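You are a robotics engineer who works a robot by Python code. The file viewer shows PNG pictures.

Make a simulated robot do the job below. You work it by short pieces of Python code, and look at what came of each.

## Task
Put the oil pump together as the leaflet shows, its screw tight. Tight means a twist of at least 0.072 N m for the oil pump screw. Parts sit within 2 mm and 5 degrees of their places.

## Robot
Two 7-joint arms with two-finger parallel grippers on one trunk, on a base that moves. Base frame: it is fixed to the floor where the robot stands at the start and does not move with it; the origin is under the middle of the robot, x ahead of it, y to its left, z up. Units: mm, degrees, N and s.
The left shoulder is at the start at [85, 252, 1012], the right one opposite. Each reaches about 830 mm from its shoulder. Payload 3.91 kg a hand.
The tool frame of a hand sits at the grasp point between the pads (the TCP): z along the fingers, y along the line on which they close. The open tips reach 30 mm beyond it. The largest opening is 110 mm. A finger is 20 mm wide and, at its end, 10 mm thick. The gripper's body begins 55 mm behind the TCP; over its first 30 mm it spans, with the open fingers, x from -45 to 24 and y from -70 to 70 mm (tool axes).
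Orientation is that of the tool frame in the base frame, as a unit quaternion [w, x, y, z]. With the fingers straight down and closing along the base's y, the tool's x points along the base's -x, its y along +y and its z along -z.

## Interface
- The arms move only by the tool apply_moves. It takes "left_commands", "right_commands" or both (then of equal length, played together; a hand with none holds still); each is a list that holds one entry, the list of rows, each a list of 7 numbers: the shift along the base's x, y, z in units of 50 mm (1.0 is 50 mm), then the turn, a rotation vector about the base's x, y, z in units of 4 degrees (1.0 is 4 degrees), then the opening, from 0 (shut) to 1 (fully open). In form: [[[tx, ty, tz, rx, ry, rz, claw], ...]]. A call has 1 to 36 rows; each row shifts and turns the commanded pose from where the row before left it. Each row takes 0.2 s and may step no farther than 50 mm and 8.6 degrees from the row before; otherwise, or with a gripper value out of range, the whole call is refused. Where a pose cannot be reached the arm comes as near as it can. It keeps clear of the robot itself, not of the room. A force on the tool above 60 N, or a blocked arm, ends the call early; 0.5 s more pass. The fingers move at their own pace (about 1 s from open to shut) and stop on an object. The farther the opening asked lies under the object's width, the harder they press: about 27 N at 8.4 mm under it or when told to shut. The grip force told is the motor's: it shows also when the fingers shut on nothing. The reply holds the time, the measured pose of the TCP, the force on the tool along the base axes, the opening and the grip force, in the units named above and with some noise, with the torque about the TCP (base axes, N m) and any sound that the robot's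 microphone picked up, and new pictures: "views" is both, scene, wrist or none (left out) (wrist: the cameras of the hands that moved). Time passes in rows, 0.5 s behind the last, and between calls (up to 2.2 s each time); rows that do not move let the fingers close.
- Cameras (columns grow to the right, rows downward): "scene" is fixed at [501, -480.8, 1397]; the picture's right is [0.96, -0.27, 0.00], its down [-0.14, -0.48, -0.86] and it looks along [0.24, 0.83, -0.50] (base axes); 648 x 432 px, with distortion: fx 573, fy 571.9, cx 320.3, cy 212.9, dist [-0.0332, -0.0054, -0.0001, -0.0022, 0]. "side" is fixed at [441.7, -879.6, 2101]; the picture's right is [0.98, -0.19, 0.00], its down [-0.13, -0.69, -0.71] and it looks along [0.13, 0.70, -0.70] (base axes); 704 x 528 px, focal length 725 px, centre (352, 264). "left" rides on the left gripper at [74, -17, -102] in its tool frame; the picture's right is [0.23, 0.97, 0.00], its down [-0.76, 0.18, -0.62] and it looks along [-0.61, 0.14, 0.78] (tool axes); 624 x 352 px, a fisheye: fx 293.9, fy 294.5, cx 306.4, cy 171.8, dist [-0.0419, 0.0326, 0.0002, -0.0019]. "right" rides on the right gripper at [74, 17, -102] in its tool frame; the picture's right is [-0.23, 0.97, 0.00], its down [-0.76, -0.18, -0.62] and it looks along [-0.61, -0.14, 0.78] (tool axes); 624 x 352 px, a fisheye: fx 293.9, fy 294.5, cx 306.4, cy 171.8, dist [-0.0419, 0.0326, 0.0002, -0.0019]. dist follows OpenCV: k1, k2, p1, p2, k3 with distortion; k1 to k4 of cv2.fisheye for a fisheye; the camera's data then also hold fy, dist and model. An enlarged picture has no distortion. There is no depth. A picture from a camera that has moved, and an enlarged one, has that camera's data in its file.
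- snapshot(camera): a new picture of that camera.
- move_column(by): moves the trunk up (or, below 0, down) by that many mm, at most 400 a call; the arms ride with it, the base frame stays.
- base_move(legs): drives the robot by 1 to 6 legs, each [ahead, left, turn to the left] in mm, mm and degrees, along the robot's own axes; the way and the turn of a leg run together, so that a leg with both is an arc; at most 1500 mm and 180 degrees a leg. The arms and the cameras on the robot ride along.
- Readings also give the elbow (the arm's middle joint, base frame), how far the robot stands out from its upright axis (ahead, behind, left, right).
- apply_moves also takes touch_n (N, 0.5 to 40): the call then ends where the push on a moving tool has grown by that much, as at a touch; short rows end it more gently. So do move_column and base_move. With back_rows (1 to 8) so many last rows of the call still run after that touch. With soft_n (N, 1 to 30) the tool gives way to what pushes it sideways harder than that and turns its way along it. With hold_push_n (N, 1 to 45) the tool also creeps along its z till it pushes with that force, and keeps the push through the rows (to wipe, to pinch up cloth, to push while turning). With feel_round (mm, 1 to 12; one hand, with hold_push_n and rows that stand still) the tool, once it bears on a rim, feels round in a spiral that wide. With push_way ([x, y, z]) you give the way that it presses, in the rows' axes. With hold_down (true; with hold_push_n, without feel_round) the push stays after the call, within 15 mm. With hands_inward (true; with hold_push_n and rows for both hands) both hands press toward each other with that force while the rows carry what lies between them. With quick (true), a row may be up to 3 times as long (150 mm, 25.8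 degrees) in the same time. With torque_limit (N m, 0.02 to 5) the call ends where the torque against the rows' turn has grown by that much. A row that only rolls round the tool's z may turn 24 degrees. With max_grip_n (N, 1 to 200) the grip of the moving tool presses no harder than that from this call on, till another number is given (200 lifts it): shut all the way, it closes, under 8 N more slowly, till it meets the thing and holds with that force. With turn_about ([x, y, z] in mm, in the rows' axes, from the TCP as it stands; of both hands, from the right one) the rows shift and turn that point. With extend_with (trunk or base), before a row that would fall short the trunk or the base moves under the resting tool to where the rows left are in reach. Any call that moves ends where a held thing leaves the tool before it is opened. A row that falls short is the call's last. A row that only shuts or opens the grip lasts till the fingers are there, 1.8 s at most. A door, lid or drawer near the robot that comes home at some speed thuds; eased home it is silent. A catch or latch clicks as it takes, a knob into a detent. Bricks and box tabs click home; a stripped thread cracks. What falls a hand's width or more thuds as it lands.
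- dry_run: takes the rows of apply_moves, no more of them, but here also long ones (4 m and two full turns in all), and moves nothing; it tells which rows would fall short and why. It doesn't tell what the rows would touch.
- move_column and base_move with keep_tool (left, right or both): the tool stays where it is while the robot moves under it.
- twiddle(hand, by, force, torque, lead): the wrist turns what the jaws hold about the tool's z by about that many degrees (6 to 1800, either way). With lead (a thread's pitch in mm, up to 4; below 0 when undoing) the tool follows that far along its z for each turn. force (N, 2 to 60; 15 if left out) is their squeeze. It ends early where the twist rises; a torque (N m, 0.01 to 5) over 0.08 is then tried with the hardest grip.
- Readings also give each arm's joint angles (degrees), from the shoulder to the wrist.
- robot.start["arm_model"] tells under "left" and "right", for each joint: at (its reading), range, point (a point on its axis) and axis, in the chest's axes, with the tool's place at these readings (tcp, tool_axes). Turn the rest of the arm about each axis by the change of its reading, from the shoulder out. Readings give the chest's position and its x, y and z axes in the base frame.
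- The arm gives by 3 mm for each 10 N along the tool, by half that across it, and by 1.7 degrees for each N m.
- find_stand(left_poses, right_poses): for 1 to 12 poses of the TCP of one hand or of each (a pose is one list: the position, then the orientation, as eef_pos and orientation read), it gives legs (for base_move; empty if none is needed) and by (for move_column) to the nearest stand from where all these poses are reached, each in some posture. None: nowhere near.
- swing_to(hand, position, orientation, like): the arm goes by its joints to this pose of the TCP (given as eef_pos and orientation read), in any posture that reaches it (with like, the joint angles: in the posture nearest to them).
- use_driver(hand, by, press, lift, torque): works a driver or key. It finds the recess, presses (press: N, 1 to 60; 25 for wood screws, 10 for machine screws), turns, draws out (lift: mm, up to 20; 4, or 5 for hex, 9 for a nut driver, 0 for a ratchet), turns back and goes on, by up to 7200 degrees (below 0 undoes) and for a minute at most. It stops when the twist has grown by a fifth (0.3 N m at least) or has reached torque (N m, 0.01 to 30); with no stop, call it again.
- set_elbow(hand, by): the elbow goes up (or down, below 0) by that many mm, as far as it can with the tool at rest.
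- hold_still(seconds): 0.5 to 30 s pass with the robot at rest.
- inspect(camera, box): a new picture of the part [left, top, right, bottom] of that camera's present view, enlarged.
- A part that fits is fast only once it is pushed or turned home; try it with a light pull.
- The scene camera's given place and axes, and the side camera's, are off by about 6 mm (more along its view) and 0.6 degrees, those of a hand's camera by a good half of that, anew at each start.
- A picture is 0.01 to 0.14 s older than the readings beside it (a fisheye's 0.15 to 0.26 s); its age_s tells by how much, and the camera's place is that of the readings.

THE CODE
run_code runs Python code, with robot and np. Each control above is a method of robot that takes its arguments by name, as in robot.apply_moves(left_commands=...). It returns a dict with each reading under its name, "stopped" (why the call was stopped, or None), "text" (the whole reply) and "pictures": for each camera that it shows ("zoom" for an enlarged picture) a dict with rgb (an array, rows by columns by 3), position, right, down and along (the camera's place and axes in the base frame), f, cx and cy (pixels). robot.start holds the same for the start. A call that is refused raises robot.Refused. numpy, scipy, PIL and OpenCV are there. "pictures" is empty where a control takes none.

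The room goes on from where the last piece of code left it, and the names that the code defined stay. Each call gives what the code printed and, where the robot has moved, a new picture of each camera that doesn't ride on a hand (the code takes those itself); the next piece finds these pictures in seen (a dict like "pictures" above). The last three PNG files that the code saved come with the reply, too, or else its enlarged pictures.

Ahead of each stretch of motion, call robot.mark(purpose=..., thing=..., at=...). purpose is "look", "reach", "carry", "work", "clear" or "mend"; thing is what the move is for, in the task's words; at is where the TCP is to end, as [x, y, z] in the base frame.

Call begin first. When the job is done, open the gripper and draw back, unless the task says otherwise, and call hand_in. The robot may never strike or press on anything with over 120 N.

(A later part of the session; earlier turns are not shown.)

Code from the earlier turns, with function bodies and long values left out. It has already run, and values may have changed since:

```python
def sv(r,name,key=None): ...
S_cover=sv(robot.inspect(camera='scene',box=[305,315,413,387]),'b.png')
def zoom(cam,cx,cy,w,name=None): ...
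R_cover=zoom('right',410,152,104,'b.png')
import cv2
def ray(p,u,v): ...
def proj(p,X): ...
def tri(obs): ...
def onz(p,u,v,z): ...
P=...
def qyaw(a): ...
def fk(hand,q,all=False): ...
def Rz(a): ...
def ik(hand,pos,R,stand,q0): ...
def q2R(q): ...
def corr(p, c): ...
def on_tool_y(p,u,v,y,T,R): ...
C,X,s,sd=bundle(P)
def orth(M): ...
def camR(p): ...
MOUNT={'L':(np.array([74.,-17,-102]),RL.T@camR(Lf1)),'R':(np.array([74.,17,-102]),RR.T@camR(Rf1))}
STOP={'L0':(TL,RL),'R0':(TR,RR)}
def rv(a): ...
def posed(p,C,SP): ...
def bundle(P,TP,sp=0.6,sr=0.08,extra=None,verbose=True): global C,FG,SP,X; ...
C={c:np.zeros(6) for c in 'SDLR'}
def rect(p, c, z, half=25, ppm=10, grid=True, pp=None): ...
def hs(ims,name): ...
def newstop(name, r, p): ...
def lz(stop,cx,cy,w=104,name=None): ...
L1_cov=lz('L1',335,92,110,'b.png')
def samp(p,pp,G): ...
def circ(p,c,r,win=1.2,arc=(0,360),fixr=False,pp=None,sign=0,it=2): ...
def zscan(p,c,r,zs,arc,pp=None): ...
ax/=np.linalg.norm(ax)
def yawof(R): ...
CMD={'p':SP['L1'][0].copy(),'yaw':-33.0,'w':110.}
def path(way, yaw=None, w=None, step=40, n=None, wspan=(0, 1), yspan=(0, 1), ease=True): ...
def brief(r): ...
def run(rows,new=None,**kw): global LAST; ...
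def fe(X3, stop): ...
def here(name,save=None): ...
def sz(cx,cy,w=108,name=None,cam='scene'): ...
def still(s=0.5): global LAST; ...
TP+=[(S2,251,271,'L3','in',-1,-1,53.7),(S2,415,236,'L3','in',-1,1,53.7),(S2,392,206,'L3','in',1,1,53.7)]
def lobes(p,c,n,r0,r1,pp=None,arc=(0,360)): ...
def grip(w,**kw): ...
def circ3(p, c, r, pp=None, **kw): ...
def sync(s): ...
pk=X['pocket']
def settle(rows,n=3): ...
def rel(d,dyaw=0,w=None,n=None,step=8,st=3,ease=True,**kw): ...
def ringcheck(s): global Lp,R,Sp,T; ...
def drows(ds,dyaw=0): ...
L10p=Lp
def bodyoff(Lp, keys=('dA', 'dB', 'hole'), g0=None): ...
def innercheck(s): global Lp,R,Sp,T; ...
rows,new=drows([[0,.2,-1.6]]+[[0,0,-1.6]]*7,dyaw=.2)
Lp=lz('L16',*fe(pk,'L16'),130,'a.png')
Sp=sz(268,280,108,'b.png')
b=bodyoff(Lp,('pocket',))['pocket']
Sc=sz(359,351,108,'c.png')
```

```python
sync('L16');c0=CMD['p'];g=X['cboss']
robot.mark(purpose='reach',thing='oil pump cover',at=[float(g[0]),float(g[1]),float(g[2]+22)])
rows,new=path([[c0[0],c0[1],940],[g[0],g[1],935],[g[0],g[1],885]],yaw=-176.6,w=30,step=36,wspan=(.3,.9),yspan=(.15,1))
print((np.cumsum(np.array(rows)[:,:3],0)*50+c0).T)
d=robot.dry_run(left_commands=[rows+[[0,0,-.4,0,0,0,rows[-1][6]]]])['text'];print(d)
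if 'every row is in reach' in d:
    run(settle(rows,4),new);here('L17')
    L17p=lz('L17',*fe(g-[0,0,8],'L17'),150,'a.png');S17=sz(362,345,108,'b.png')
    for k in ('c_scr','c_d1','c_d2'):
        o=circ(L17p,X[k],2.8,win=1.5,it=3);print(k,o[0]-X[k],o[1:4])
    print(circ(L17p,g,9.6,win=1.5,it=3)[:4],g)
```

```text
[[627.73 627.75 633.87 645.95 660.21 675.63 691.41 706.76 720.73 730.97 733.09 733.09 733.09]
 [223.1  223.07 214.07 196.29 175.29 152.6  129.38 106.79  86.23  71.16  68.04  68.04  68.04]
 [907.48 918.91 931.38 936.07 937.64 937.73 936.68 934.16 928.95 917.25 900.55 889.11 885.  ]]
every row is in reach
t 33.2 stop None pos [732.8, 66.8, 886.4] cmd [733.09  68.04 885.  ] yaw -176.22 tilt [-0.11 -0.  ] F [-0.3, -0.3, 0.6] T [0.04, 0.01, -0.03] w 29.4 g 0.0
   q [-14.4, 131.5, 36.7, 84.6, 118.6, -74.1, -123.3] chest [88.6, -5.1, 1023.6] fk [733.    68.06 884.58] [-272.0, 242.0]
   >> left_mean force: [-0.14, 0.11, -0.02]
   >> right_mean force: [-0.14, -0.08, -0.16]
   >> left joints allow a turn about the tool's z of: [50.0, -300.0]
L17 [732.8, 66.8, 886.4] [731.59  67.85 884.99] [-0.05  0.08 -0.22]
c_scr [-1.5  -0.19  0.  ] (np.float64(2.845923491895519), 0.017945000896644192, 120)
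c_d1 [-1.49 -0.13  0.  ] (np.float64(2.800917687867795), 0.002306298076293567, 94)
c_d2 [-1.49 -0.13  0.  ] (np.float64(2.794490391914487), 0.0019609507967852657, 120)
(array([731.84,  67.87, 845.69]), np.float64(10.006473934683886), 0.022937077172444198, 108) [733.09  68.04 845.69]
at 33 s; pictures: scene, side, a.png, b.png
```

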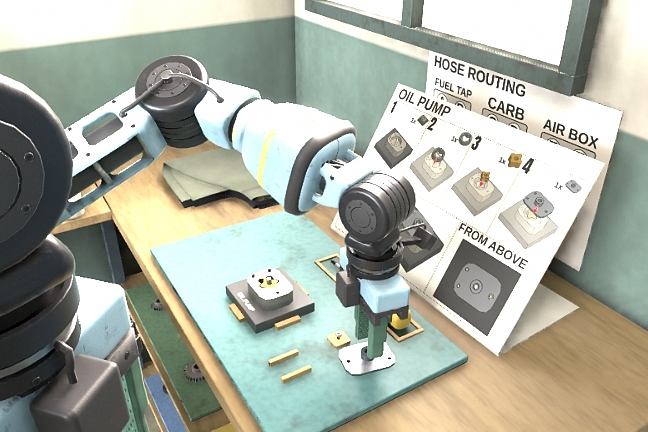

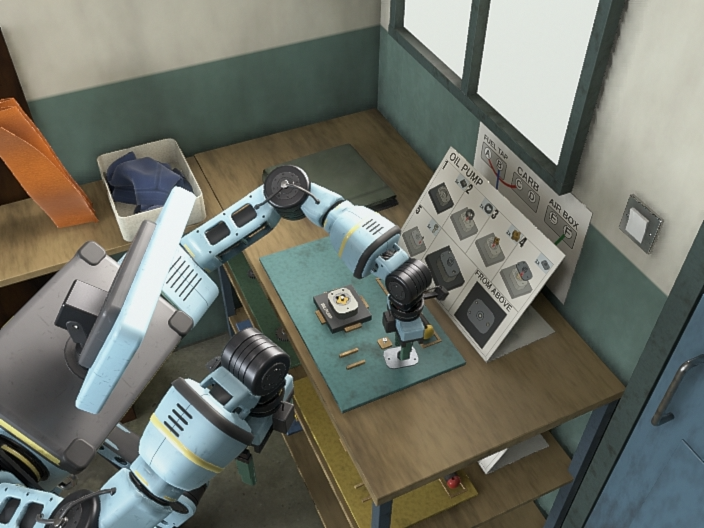

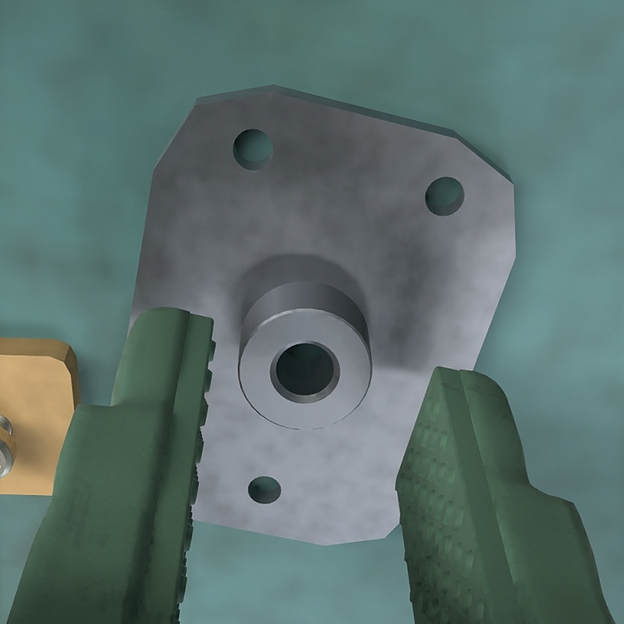

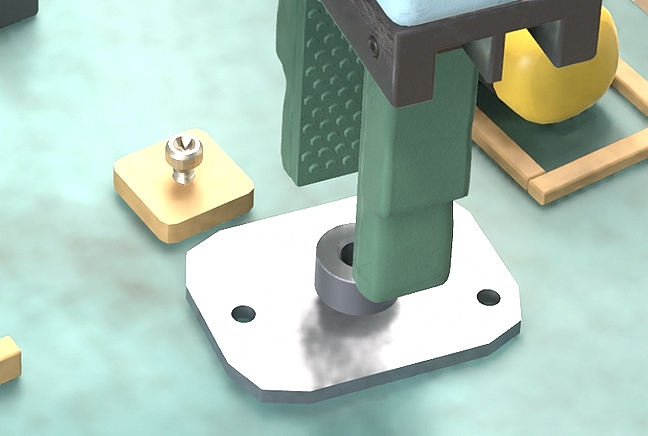

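```python
for k in ('c_scr','c_d1','c_d2'): P[k].append((L17p,*circ(L17p,X[k],2.8,win=1.5,it=3)[4]))
P['cboss'].append((L17p,*circ(L17p,X['cboss'],9.9,win=1.5,it=3)[4]))
sync('L17');rel([-.4,.55,-17.3],st=1);grip(10);here('L18');T,R=SP['L18']
L18p=lz('L18',*fe(X['cboss']-[0,0,10],'L18'),150,'a.png')
cov_t={}
for k in ('c_scr','c_d1','c_d2'):
    o=circ(L18p,X[k],2.8,win=1.8,it=3);cov_t[k]=R.T@(o[0]-T);print(k,o[0]-X[k],o[1:4],cov_t[k])
o=circ(L18p,X['cboss'],10,win=1.6,it=3);cov_t['cboss']=R.T@(o[0]-T);print(o[:4],cov_t['cboss'])
print(np.linalg.norm(cov_t['c_d1']-cov_t['c_d2']),np.linalg.norm((cov_t['c_d1']+cov_t['c_d2'])/2-cov_t['c_scr']))
Sb=sz(268,290,108,'b.png');Db=sz(343,305,116,'c.png','side')
print('hole now',circ(Sb,X['hole'],2.55)[0]-X['hole'],lobes(Db,X['pocket'],5,10.5,18.5),lobes(Db,np.r_[X['shaft'][:2],X['pocket'][2]],4,7.5,15.5))
```

```text
t 34.4 stop None pos [732.2, 67.5, 869.1] cmd [731.8   67.87 868.39] yaw -176.10 tilt [-0.12  0.11] F [-0.2, 0.0, -1.0] T [0.0, 0.0, 0.04] w 29.4 g 0.0
   q [-15.9, 131.3, 36.4, 85.3, 117.7, -72.0, -122.8] chest [88.6, -5.1, 1023.6] fk [732.82  67.57 868.26] [-272.0, 242.0]
   >> left joints allow a turn about the tool's z of: [50.0, -300.0]
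t 35.0 stop None pos [732.2, 67.7, 869.1] cmd [731.8   67.87 868.39] yaw -176.10 tilt [-0.12  0.11] F [0.1, 0.4, -0.1] T [-0.01, -0.03, -0.01] w 19.5 g 23.7
   q [-15.9, 131.3, 36.4, 85.3, 117.7, -72.0, -122.8] chest [88.6, -5.1, 1023.6] fk [732.83  67.56 868.28] [-272.0, 242.0]
   >> left_mean force: [0.11, 0.14, 0.16]
   >> right_mean force: [0.13, -0.38, 0.26]
   >> left joints allow a turn about the tool's z of: [50.0, -300.0]
L18 [732.2, 67.7, 869.1] [731.93  68.8  869.38] [-0.05  0.03  0.08]
c_scr [-1.59  0.15  0.  ] (np.float64(2.8608097147873144), 0.01842162830692584, 120) [-28.81  -0.05  33.53]
c_d1 [-1.18  0.29  0.  ] (np.float64(2.821243994121114), 0.000741534187959747, 97) [ 26.77 -13.69  33.48]
c_d2 [-1.17  0.12  0.  ] (np.float64(2.809359750526608), 0.0007521481708399058, 120) [26.54 14.48 33.39]
(array([731.96,  68.13, 845.69]), np.float64(10.076701924843269), 0.05731663205091486, 107) [-0.07  0.17 23.55]
28.16707106847456 55.46346812018011
hole now [-0.06 -0.18  0.  ] [69.07 14.32  2.69 -0.12 -0.15  0.  ] [15.13 11.89  2.43 -0.04  0.17 -0.73]
at 35 s; pictures: scene, side, a.png, b.png, c.png
```

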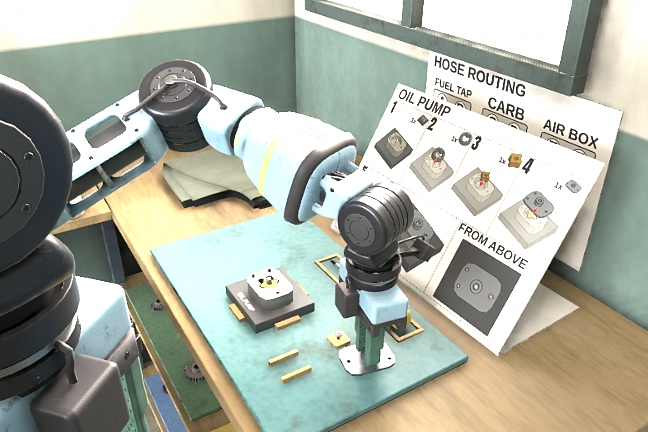

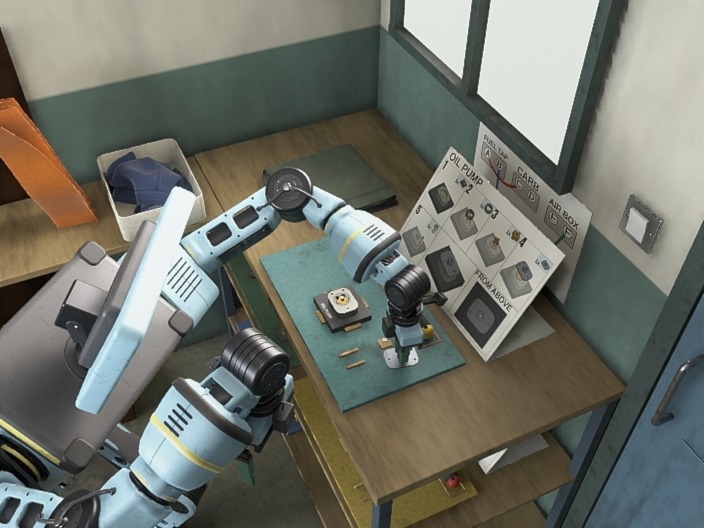

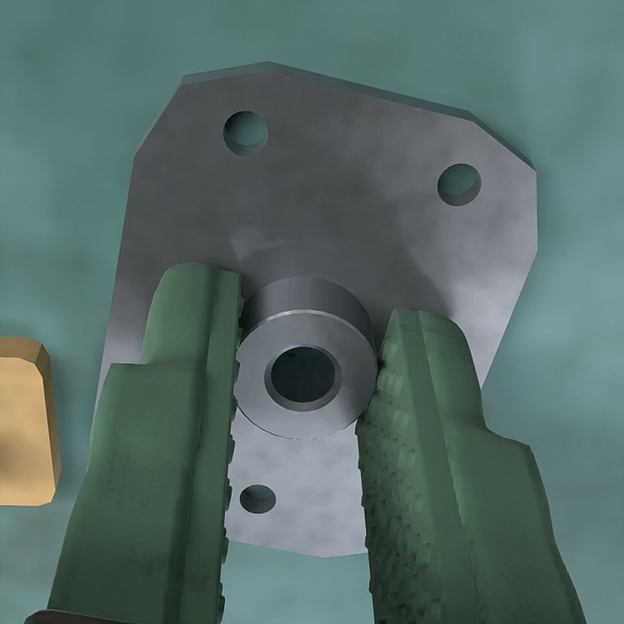

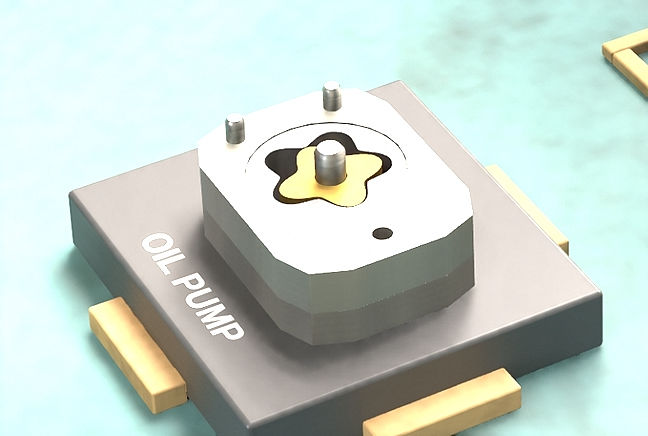

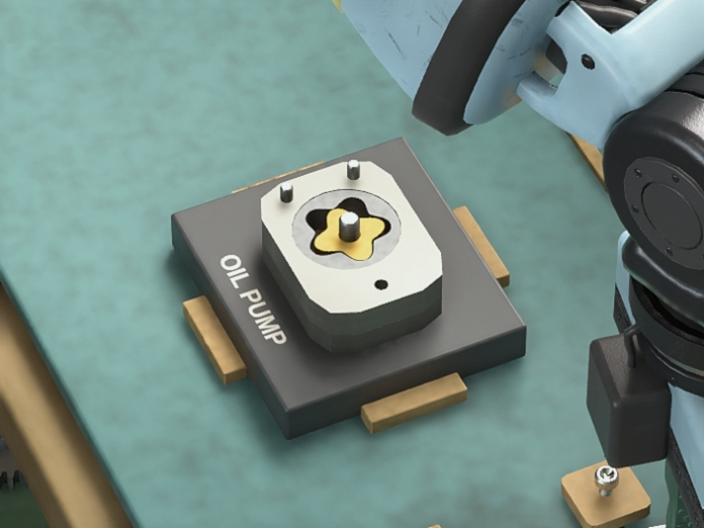

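```python
camt=MOUNT['L'][0]+C['L'][:3]
for k in cov_t: cov_t[k]=camt+(cov_t[k]-camt)*28.0/28.167
sync('L18');c0=CMD['p'];sh=X['shaft']+[-.05,-.1,0]
robot.mark(purpose='carry',thing='oil pump cover',at=[float(sh[0]),float(sh[1]),909.])
rows,new=path([[c0[0],c0[1],942],[sh[0]+2,sh[1]-3,945],[sh[0],sh[1],921.5]],yaw=-74.45,step=30,yspan=(.12,.97))
print(len(rows));print((np.cumsum(np.array(rows)[:,:3],0)*50+c0).T.round(0))
d=robot.dry_run(left_commands=[rows])['text'];print(d)
def covercheck(s):
    global Lp,Sp,T,R,cv
    here(s);T,R=SP[s]
    Lp=lz(s,*fe(X['shaft']+ax*16+[0,0,-2],s),130,'a.png');Sp=sz(268,283,108,'b.png');cv={}
    for k,b in (('c_scr','hole'),('c_d1','dA'),('c_d2','dB')):
        try:
            o=circ(Lp,T+R@cov_t[k],2.8,win=1,it=3);cv[k]=o[0];print(k,o[0]-X[b],o[1:4],R.T@(o[0]-T)-cov_t[k])
            o=circ(Sp,np.r_[X[b][:2],o[0][2]],2.75,win=1.4,it=3);print('    scene',o[0]-X[b],o[1:4])
        except Exception as e: print(k,e)
    c=X['pocket']+ax*22
    hs([rect(L10p,c,c[2],32,10),rect(Lp,c,c[2],32,10)],'c.png')
if 'every row is in reach' in d:
    run(settle(rows,4),new);covercheck('L19')
```

```text
22
[[732. 732. 732. 732. 732. 730. 726. 719. 710. 701. 691. 682. 673. 664. 655. 647. 640. 634. 630. 629. 629. 629.]
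 [ 68.  68.  68.  68.  69.  71.  77.  88. 101. 115. 129. 143. 157. 170. 183. 195. 205. 214. 220. 222. 223. 223.]
 [871. 875. 882. 891. 902. 915. 926. 934. 938. 941. 943. 943. 944. 944. 943. 942. 941. 939. 934. 927. 923. 922.]]
every row is in reach
t 40.3 stop None pos [629.8, 222.9, 920.2] cmd [628.5  223.03 921.5 ] yaw -74.63 tilt [-0.18  0.14] F [0.0, 0.0, -1.5] T [-0.02, -0.01, 0.01] w 19.5 g 24.4
   q [42.8, 110.9, -5.8, 113.4, 110.1, -84.2, -21.6] chest [89.1, -6.4, 1024.1] fk [629.32 221.67 919.91] [-272.0, 242.0]
   >> left_mean force: [0.14, 0.16, -1.18]
   >> right_mean force: [-0.14, -0.06, 0.13]
   >> left joints allow a turn about the tool's z of: [150.0, -220.0]
L19 [629.8, 222.9, 920.2] [628.95 222.47 920.93] [ 0.03 -0.03  0.  ]
numpy/_core/fromnumeric.py:3860: RuntimeWarning: Mean of empty slice.
  return _methods._mean(a, axis=axis, dtype=dtype,
numpy/_core/_methods.py:144: RuntimeWarning: invalid value encountered in scalar divide
  ret = ret.dtype.type(ret / rcount)
c_scr [ 0.67 -0.22 15.54] (np.float64(2.8), nan, 0) [-0.  0.  0.]
    scene [ 0.02  0.35 15.54] (np.float64(2.854648940015658), 0.03831740077742074, 115)
c_d1 [0.53 0.17 9.32] (np.float64(2.786498138956928), 0.019020661387276316, 109) [ 0.02 -0.07  0.  ]
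    scene [-0.21  0.5   9.32] (np.float64(2.5996207727039256), 0.04068094287434043, 78)
c_d2 [0.54 0.07 9.35] (np.float64(2.7899741354082863), 0.0022401189696279467, 95) [ 0.03 -0.08  0.  ]
    scene [-0.08  0.33  9.35] (np.float64(2.656110308637065), 0.02092046378386203, 120)
at 40 s; pictures: scene, side, a.png, b.png, c.png
```

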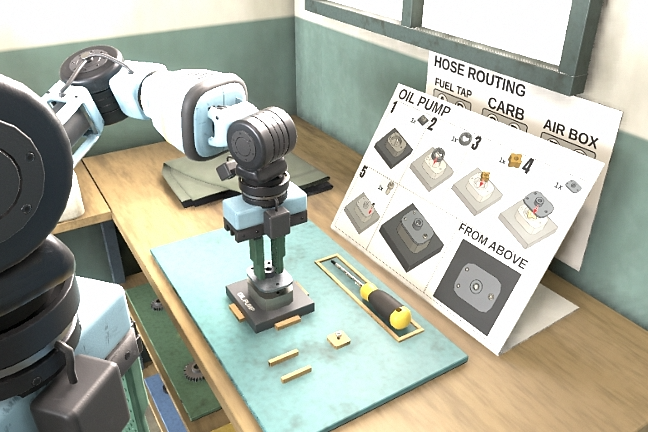

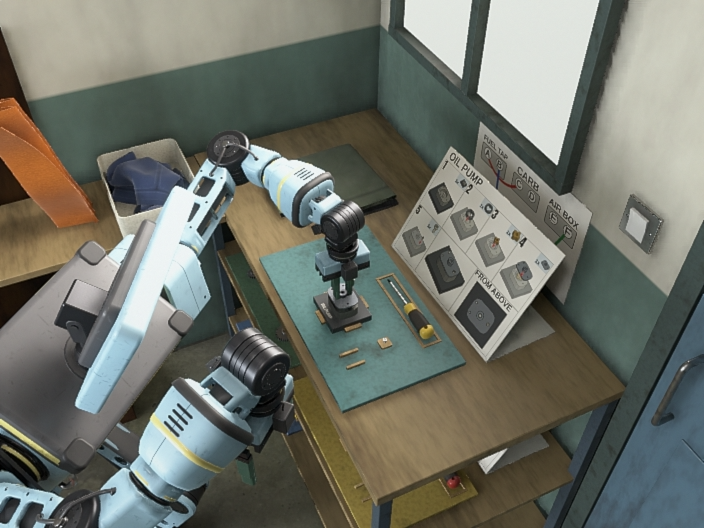

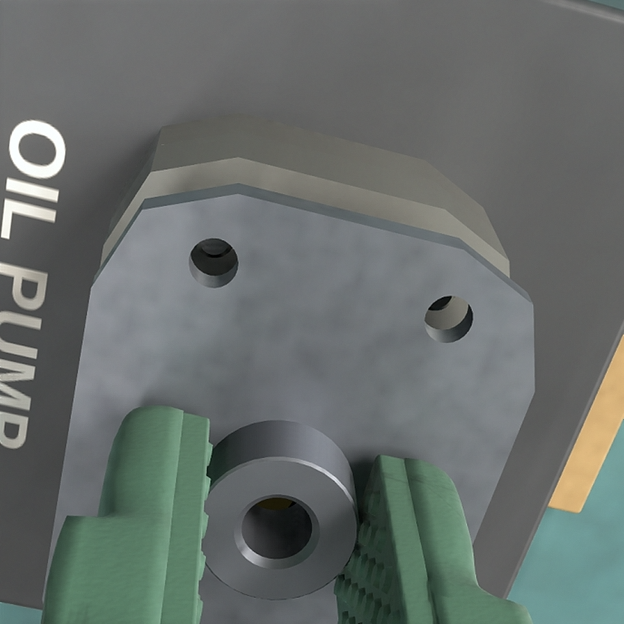

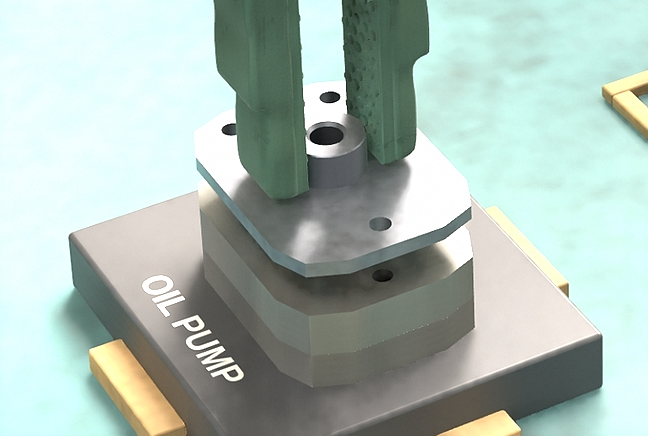

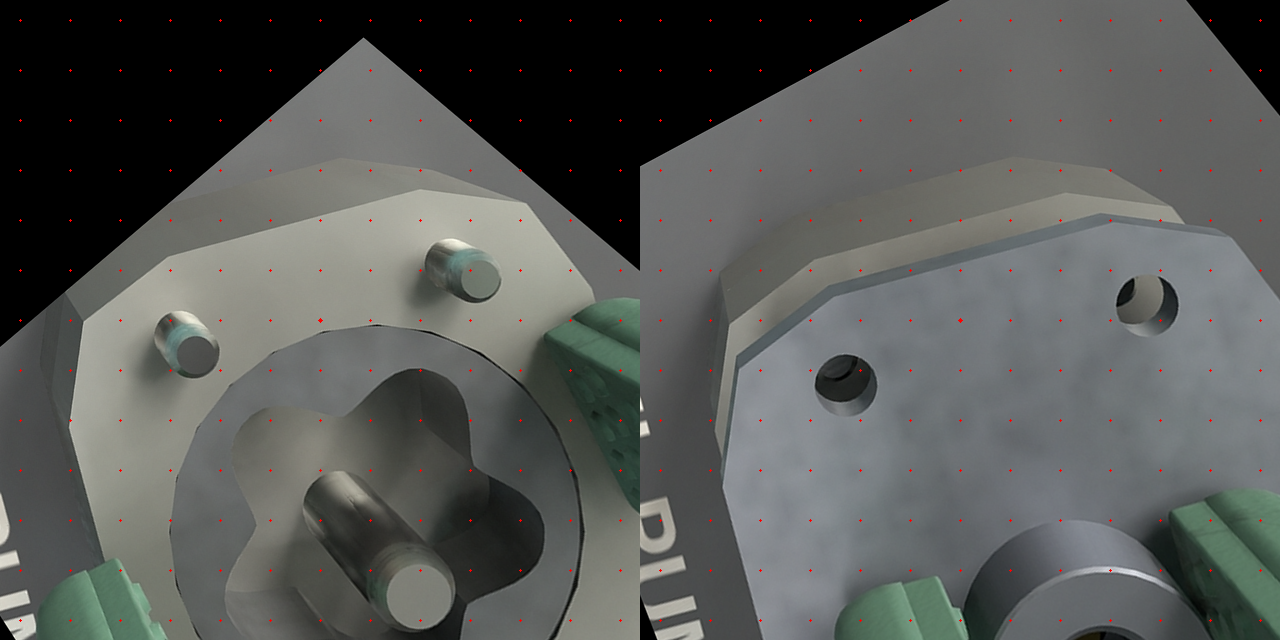

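```python
import warnings;warnings.filterwarnings('ignore')
sync('L19')
rows,new=drows([[0,-.4,-1.0]]+[[0,0,-1.2]]*12)
run(settle(rows),new,touch_n=7)
covercheck('L20')
```

```text
t 43.7 stop stopped in row 14 (left hand): the force on the tool changed by as much as was asked; the commanded pose now lies on the row's line, as far along as the tool got pos [628.9, 222.1, 908.7] cmd [629.38 222.28 905.17] yaw -74.63 tilt [-0.2  0.3] F [0.3, 0.8, 0.0] T [0.0, -0.1, 0.02] w 19.5 g 24.1
   q [42.3, 110.1, -6.7, 114.1, 108.6, -83.1, -21.0] chest [89.0, -6.4, 1024.1] fk [629.22 221.32 907.99] [-273.0, 242.0]
   >> left joints allow a turn about the tool's z of: [150.0, -220.0]
   >> stopped in row 14 (left hand): the force on the tool changed by as much as was asked; the commanded pose now lies on the row's line, as far along as the tool got
L20 [628.9, 222.1, 908.7] [629.   221.82 909.36] [ 0.12  0.2  -0.15]
c_scr [ 0.29 -1.    3.96] (np.float64(2.9375970739232984), 0.004912616741975295, 20) [-0.12 -0.07 -0.  ]
    scene [ 0.14 -0.38  3.96] (np.float64(2.8214991520059423), 0.03961729477473619, 120)
c_d1 [ 0.07 -0.5  -2.2 ] (np.float64(2.81645548482749), 0.02091677248455781, 119) [ 0.05 -0.12  0.  ]
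    scene [-0.35 -0.95 -2.2 ] (np.float64(2.3853111244936573), 0.05945351250832953, 87)
c_d2 [ 0.06 -0.56 -2.12] (np.float64(2.795505020590172), 0.05029538978977244, 120) [ 0.06 -0.14  0.  ]
    scene [-0.03 -0.95 -2.12] (np.float64(2.6785156260494642), 0.05968714266583075, 114)
at 44 s; pictures: scene, side, a.png, b.png, c.png
```

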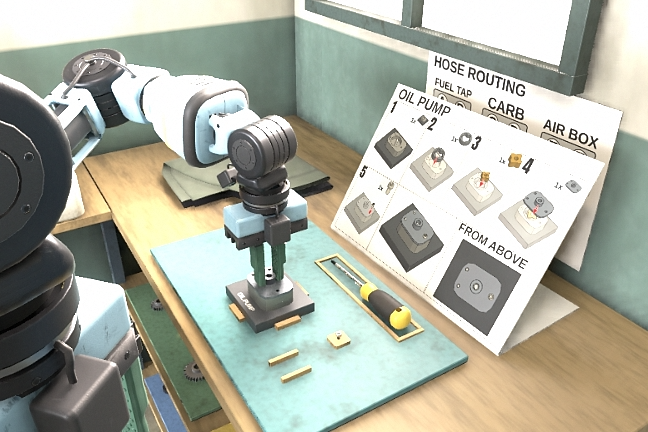

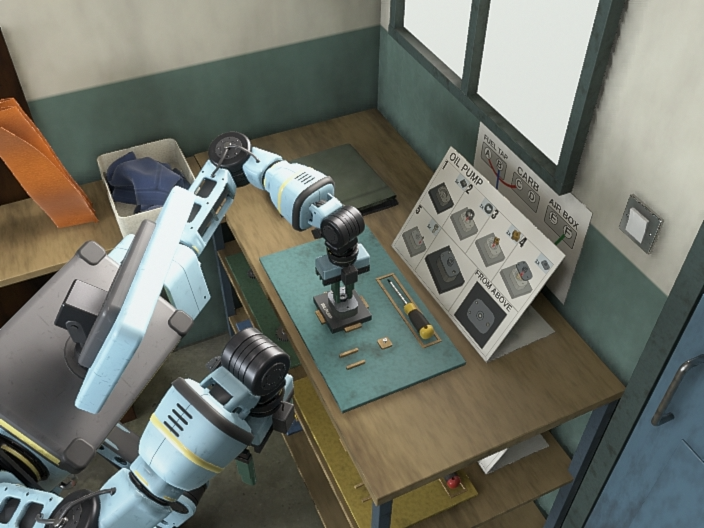

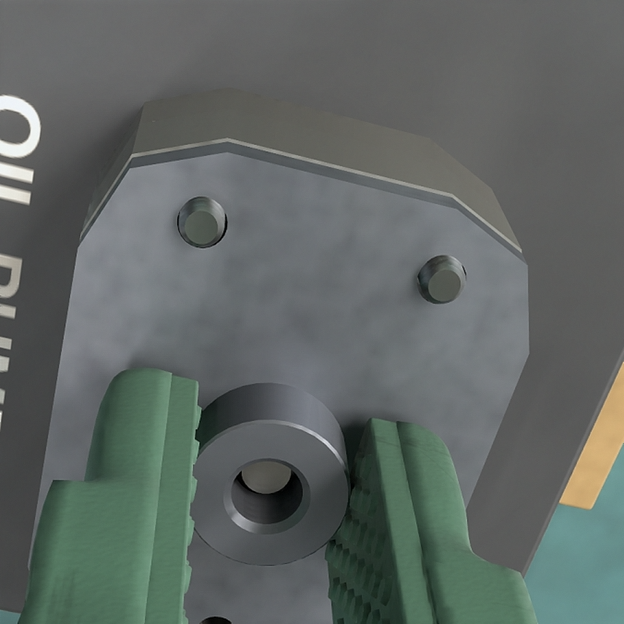

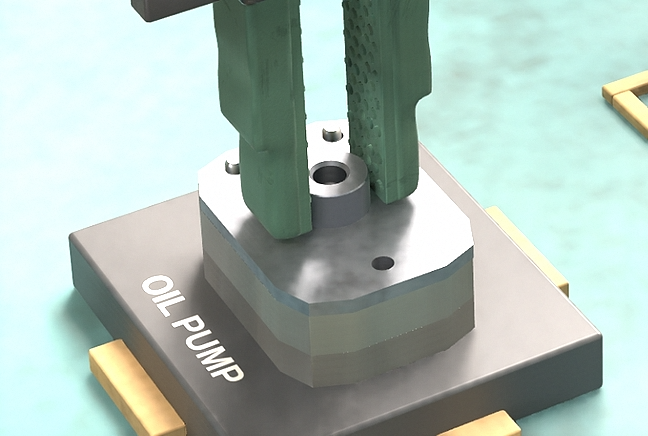

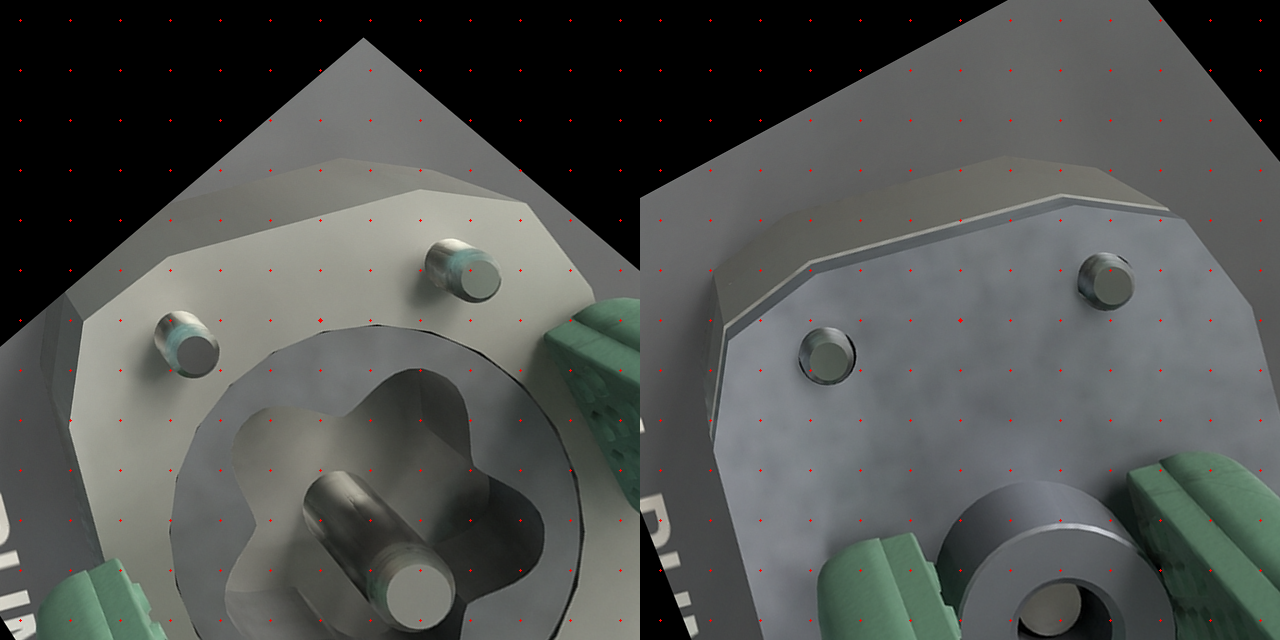

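```python
bundle(P,TP,verbose=False);print(C['L'],{k:X[k] for k in ('hole','screw','dA','dB')})
Ss=sz(339,337,108)
def elev(p,c,half=12,ppm=25,pp=None):
    # vertical plane through c that faces the camera; 1 mm dots
    pp=pp or posed(p,C,SP);d=np.array(c)-pp['position'];d[2]=0;d/=np.linalg.norm(d);e=np.array([d[1],-d[0],0]);n=int(2*half*ppm)
    a=(np.arange(n)+.5)/ppm-half
    G=np.array(c)+a[None,:,None]*e-a[:,None,None]*np.array([0,0,1.])
    uv=proj(pp,G).astype(np.float32)-.5;im=cv2.remap(p['rgb'],uv[...,0],uv[...,1],cv2.INTER_CUBIC).copy()
    for k in range(-half,half+1):
        cv2.circle(im,(int(n/2+k*ppm),n//2),1,(255,0,0),-1);cv2.circle(im,(n//2,int(n/2+k*ppm)),1,(255,0,0),-1)
    return im
hs([elev(Ss,X['screw']),rect(Ss,X['screw'],X['screw'][2],12,25)],'a.png')
hs([rect(L1_cov,X['screw'],X['screw'][2],12,25),rect(R_cover,X['screw'],X['screw'][2],12,25)],'b.png')
Z5=zoom('scene',385,192,54,'c.png')
print('holder top',tri([(posed(S_cover,C,SP),187,191),(posed(L1_cov,C,SP),322,383),(posed(R_cover,C,SP),320,217)]))
```

```text
[-0.2  -2.65 -4.37  0.17 -0.52 -0.05] {'hole': array([635.65, 195.73, 872.47]), 'screw': array([704.45, 111.87, 847.79]), 'dA': array([608.04, 244.99, 878.96]), 'dB': array([635.06, 252.28, 878.94])}
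holder top (array([696.3 ,  97.07, 837.18]), array([0.12, 0.68, 0.74]))
at 44 s; pictures: a.png, b.png, c.png
```

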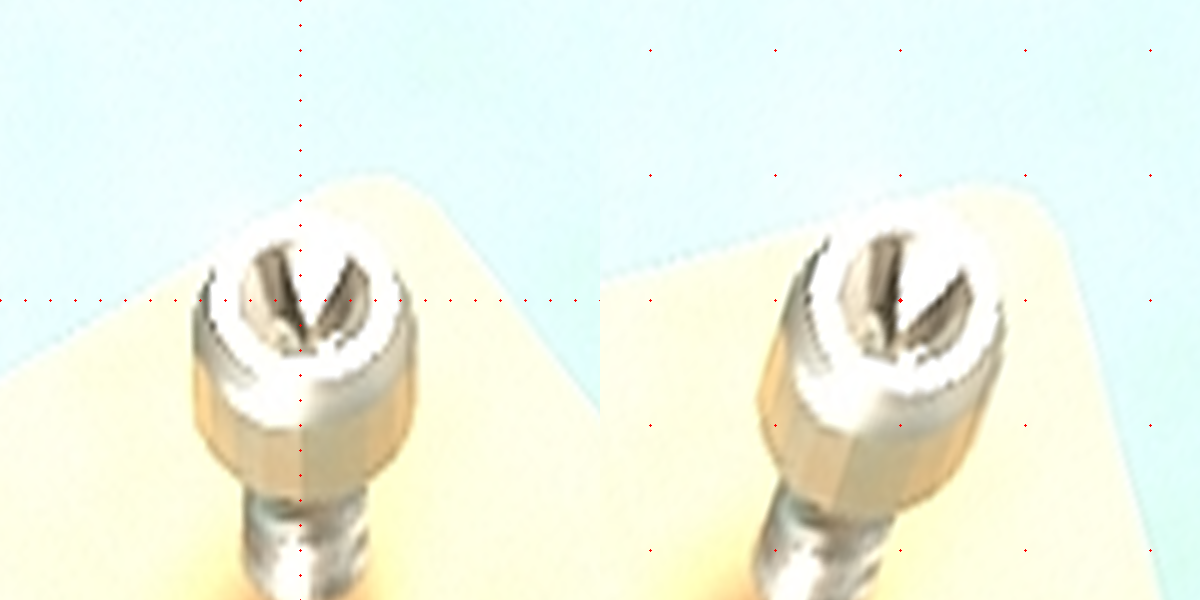

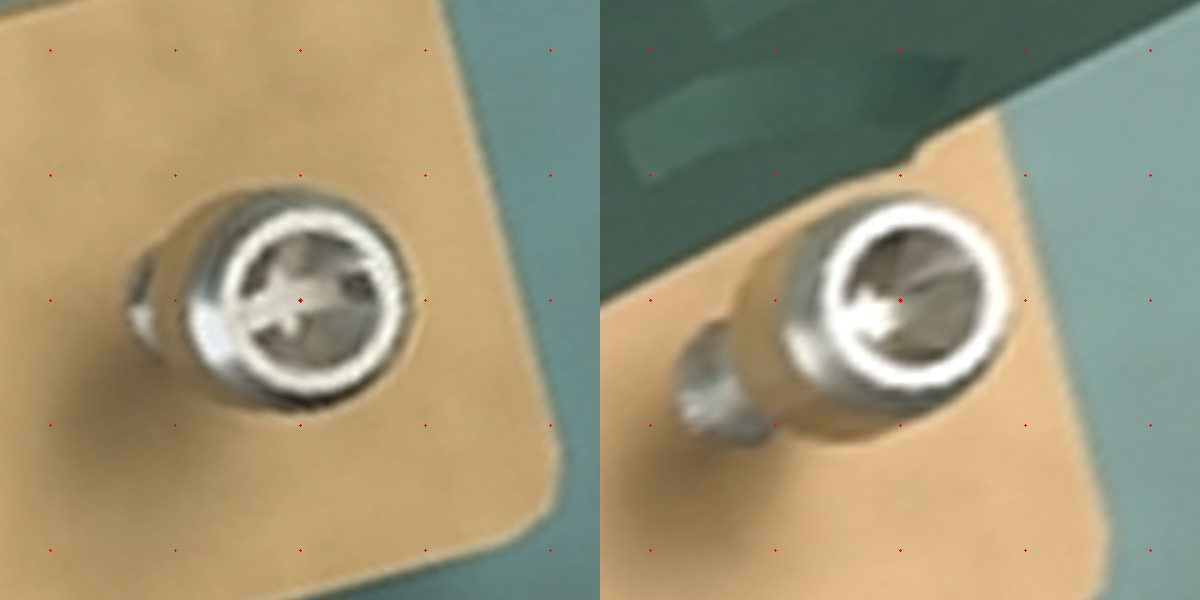

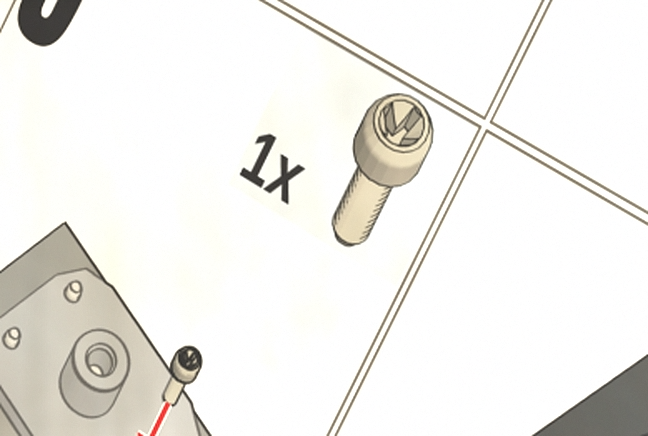

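```python
sync('L20');c0=CMD['p'];g=X['screw']+[.3,0,0]
robot.mark(purpose='clear',thing='oil pump cover',at=list(map(float,c0)))
grip(26)
robot.mark(purpose='reach',thing='oil pump screw',at=[float(g[0]),float(g[1]),float(g[2]+25.5)])
rows,new=path([[c0[0],c0[1],945],[g[0],g[1],935],[g[0],g[1],885]],yaw=-75,w=18,step=30,wspan=(.35,.6))
print((np.cumsum(np.array(rows)[:,:3],0)*50+c0).T.round(0))
run(settle(rows,4),new);here('L21')
L21p=lz('L21',*fe(g-[0,0,3],'L21'),104,'a.png');S21=sz(339,330,108,'b.png');Sb=sz(268,283,108,'c.png')
print(circ(L21p,g,3.6,win=1,it=3)[:4],g,SP['L21'][0])
hc=X['hole']+[0,0,4.0];print('cover hole',circ(Sb,hc,2.8)[:4],hc)
```

```text
Traceback (most recent call last):
  File "code44", line 2, in <module>
    sync('L20');c0=CMD['p'];g=X['screw']+[.3,0,0]
    ~~~~^^^^^^^
  File "code27", line 3, in sync
    def sync(s): CMD['p']=SP[s][0].copy();CMD['yaw']=float(yawof(SP[s][1]))
                          ~~^^^
KeyError: 'L20'
at 44 s; pictures: none, as the robot has not moved
```

```python
SP={**STOP,**SP}
sync('L20');c0=CMD['p'];g=X['screw']+[.3,0,0]
robot.mark(purpose='clear',thing='oil pump cover',at=list(map(float,c0)))
grip(26)
robot.mark(purpose='reach',thing='oil pump screw',at=[float(g[0]),float(g[1]),float(g[2]+25.5)])
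rows,new=path([[c0[0],c0[1],945],[g[0],g[1],935],[g[0],g[1],885]],yaw=-75,w=18,step=30,wspan=(.35,.6))
print((np.cumsum(np.array(rows)[:,:3],0)*50+c0).T.round(0))
run(settle(rows,4),new);here('L21')
L21p=lz('L21',*fe(g-[0,0,3],'L21'),104,'a.png');S21=sz(339,330,108,'b.png');Sb=sz(268,283,108,'c.png')
print(circ(L21p,g,3.6,win=1,it=3)[:4],g,SP['L21'][0])
hc=X['hole']+[0,0,4.0];print('cover hole',circ(Sb,hc,2.8)[:4],hc)
```

```text
t 44.2 stop None pos [628.9, 222.1, 908.8] cmd [628.95 221.96 909.03] yaw -74.63 tilt [-0.2  0.3] F [0.2, 0.5, 0.8] T [-0.01, 0.0, 0.03] w 26.3 g 0.0
   q [42.4, 110.1, -6.7, 114.1, 108.6, -83.0, -21.0] chest [89.0, -6.4, 1024.1] fk [629.57 220.94 908.53] [-273.0, 242.0]
   >> left_mean force: [-0.21, 0.31, -0.1]
   >> right_mean force: [0.14, -0.07, -0.01]
   >> left joints allow a turn about the tool's z of: [150.0, -220.0]
[[629. 630. 640. 654. 671. 687. 700. 705. 705. 705.]
 [222. 221. 207. 185. 161. 138. 119. 112. 112. 112.]
 [914. 929. 940. 941. 939. 935. 924. 905. 890. 885.]]
t 47.1 stop None pos [704.3, 112.7, 883.9] cmd [704.75 111.87 885.  ] yaw -75.14 tilt [-0.25  0.05] F [0.1, -0.6, 0.3] T [0.0, 0.03, 0.0] w 17.6 g 0.1
   q [-1.8, 128.4, 22.4, 94.9, 120.2, -69.4, -23.1] chest [89.0, -6.4, 1024.1] fk [705.38 111.53 883.01] [-273.0, 242.0]
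   >> left_mean force: [0.22, -0.06, -0.34]
   >> right_mean force: [-0.18, 0.28, -0.14]
   >> left joints allow a turn about the tool's z of: [150.0, -210.0]
L21 [704.3, 112.7, 883.9] [706.28 112.33 885.72] [ 0.03  0.06 -0.1 ]
(array([704.87, 111.67, 847.79]), np.float64(3.2996623590462426), 0.11830639483765681, 81) [704.75 111.87 847.79] [705.29 112.51 884.81]
cover hole (array([635.74, 195.26, 876.47]), np.float64(2.7322141004693767), 0.038321376006074326, 120) [635.65 195.73 876.47]
at 47 s; pictures: scene, side, a.png, b.png, c.png
```

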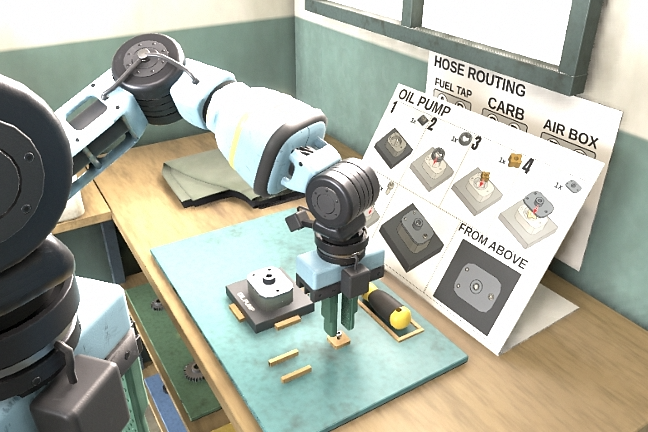

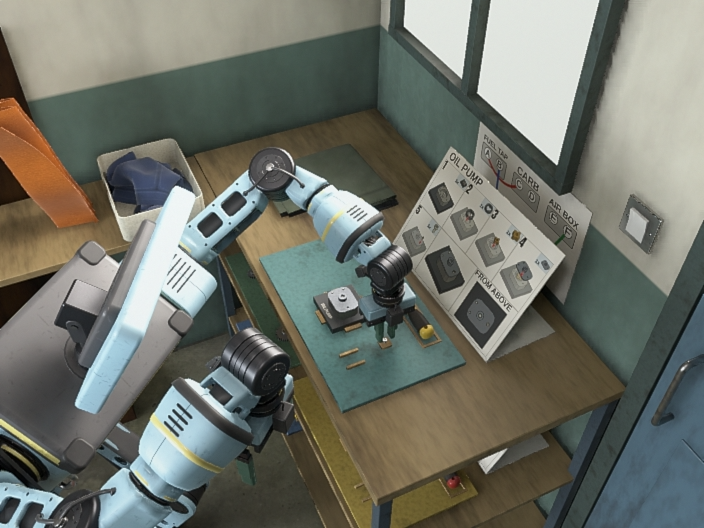

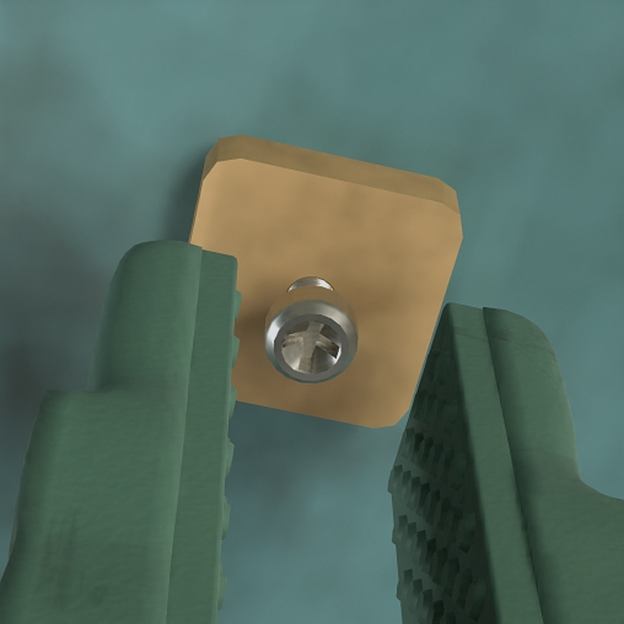

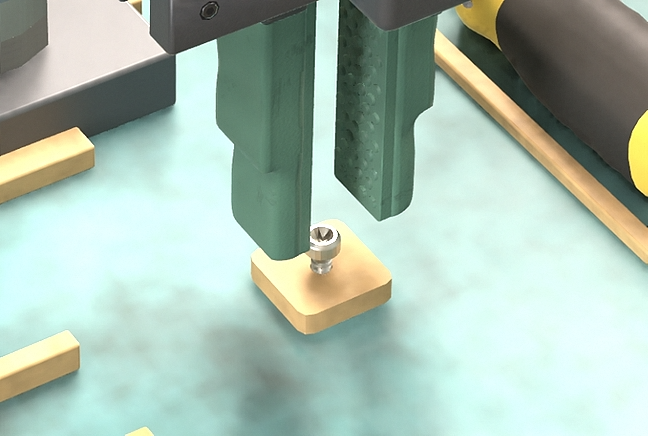

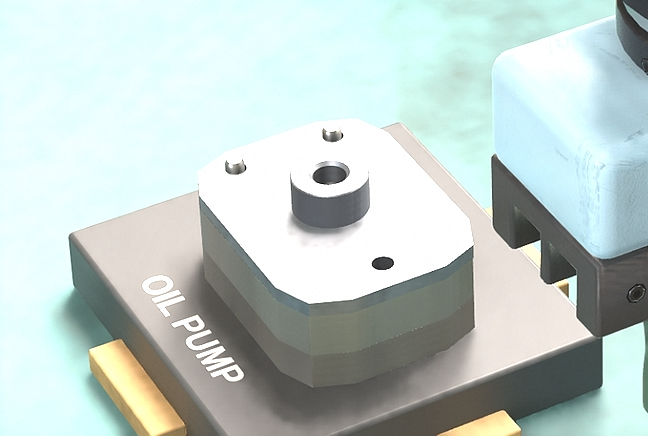

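```python
P['screw'].append((L21p,310.5,348.5));P['screw'].append((S21,322,235))
TP+=[(S21,334,178,'L21','in',1,1,17.6),(S21,380,219.5,'L21','in',-1,1,17.6),(S21,310,256,'L21','in',-1,-1,17.6),(L21p,238,257,'L21','in',1,-1,17.6),(L21p,447,304,'L21','in',1,1,17.6)]
bundle(P,TP,verbose=False);SP={**STOP,**SP};T,R=SP['L21']
print(C['L'],FG,T,T-STOP['L21'][0],X['screw'],X['screw']-T,X['hole'])
hs([rect(L21p,X['screw'],X['screw'][2],12,25),elev(S21,X['screw']-[0,0,5])],'a.png')
```

```text
[-0.14 -2.66 -4.38  0.15 -0.52 -0.06] [-0.34  0.96 -0.04] [704.94 112.59 883.97] [-0.35  0.08 -0.85] [704.48 111.86 848.23] [ -0.46  -0.74 -35.74] [635.7  195.76 872.76]
at 47 s; pictures: a.png
```

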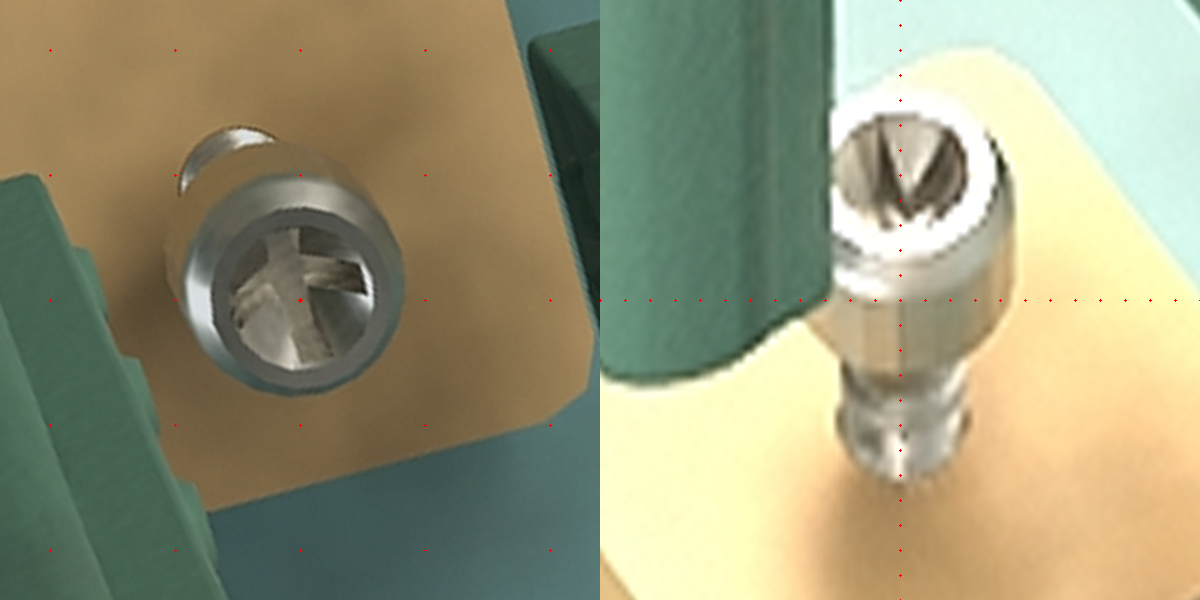

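```python
sync('L21');rel([-.46,-.74,-10.5],w=15,st=3);here('L22');T,R=SP['L22']
L22p=lz('L22',*fe(X['screw'],'L22'),104,'a.png');S22=sz(339,330,108,'b.png')
o=circ(L22p,np.r_[T[:2],T[2]-25.3],3.6,win=.7,it=3,fixr=True);print(o[:4],R.T@(o[0]-T))
hs([rect(L22p,T,T[2]-25.3,12,25),elev(S22,X['screw']-[0,0,5])],'c.png')
```

```text
t 48.2 stop None pos [704.5, 111.8, 874.0] cmd [704.48 111.85 873.47] yaw -75.14 tilt [-0.25  0.05] F [-0.1, -0.4, 0.4] T [-0.01, 0.02, -0.05] w 15.1 g 0.0
   q [-2.7, 128.2, 22.2, 95.4, 119.5, -68.1, -22.7] chest [89.0, -6.4, 1024.1] fk [704.97 111.5  873.36] [-273.0, 242.0]
   >> left_mean force: [-0.05, 0.05, 0.08]
   >> right_mean force: [-0.05, 0.03, 0.24]
   >> left joints allow a turn about the tool's z of: [150.0, -210.0]
L22 [704.5, 111.8, 874.0] [704.14 111.73 874.11] [ 0.03  0.02 -0.1 ]
(array([704.51, 111.17, 848.76]), 3.6, 0.06847016009673168, 114) [-0.67  0.13 25.3 ]
at 48 s; pictures: scene, side, a.png, b.png, c.png
```

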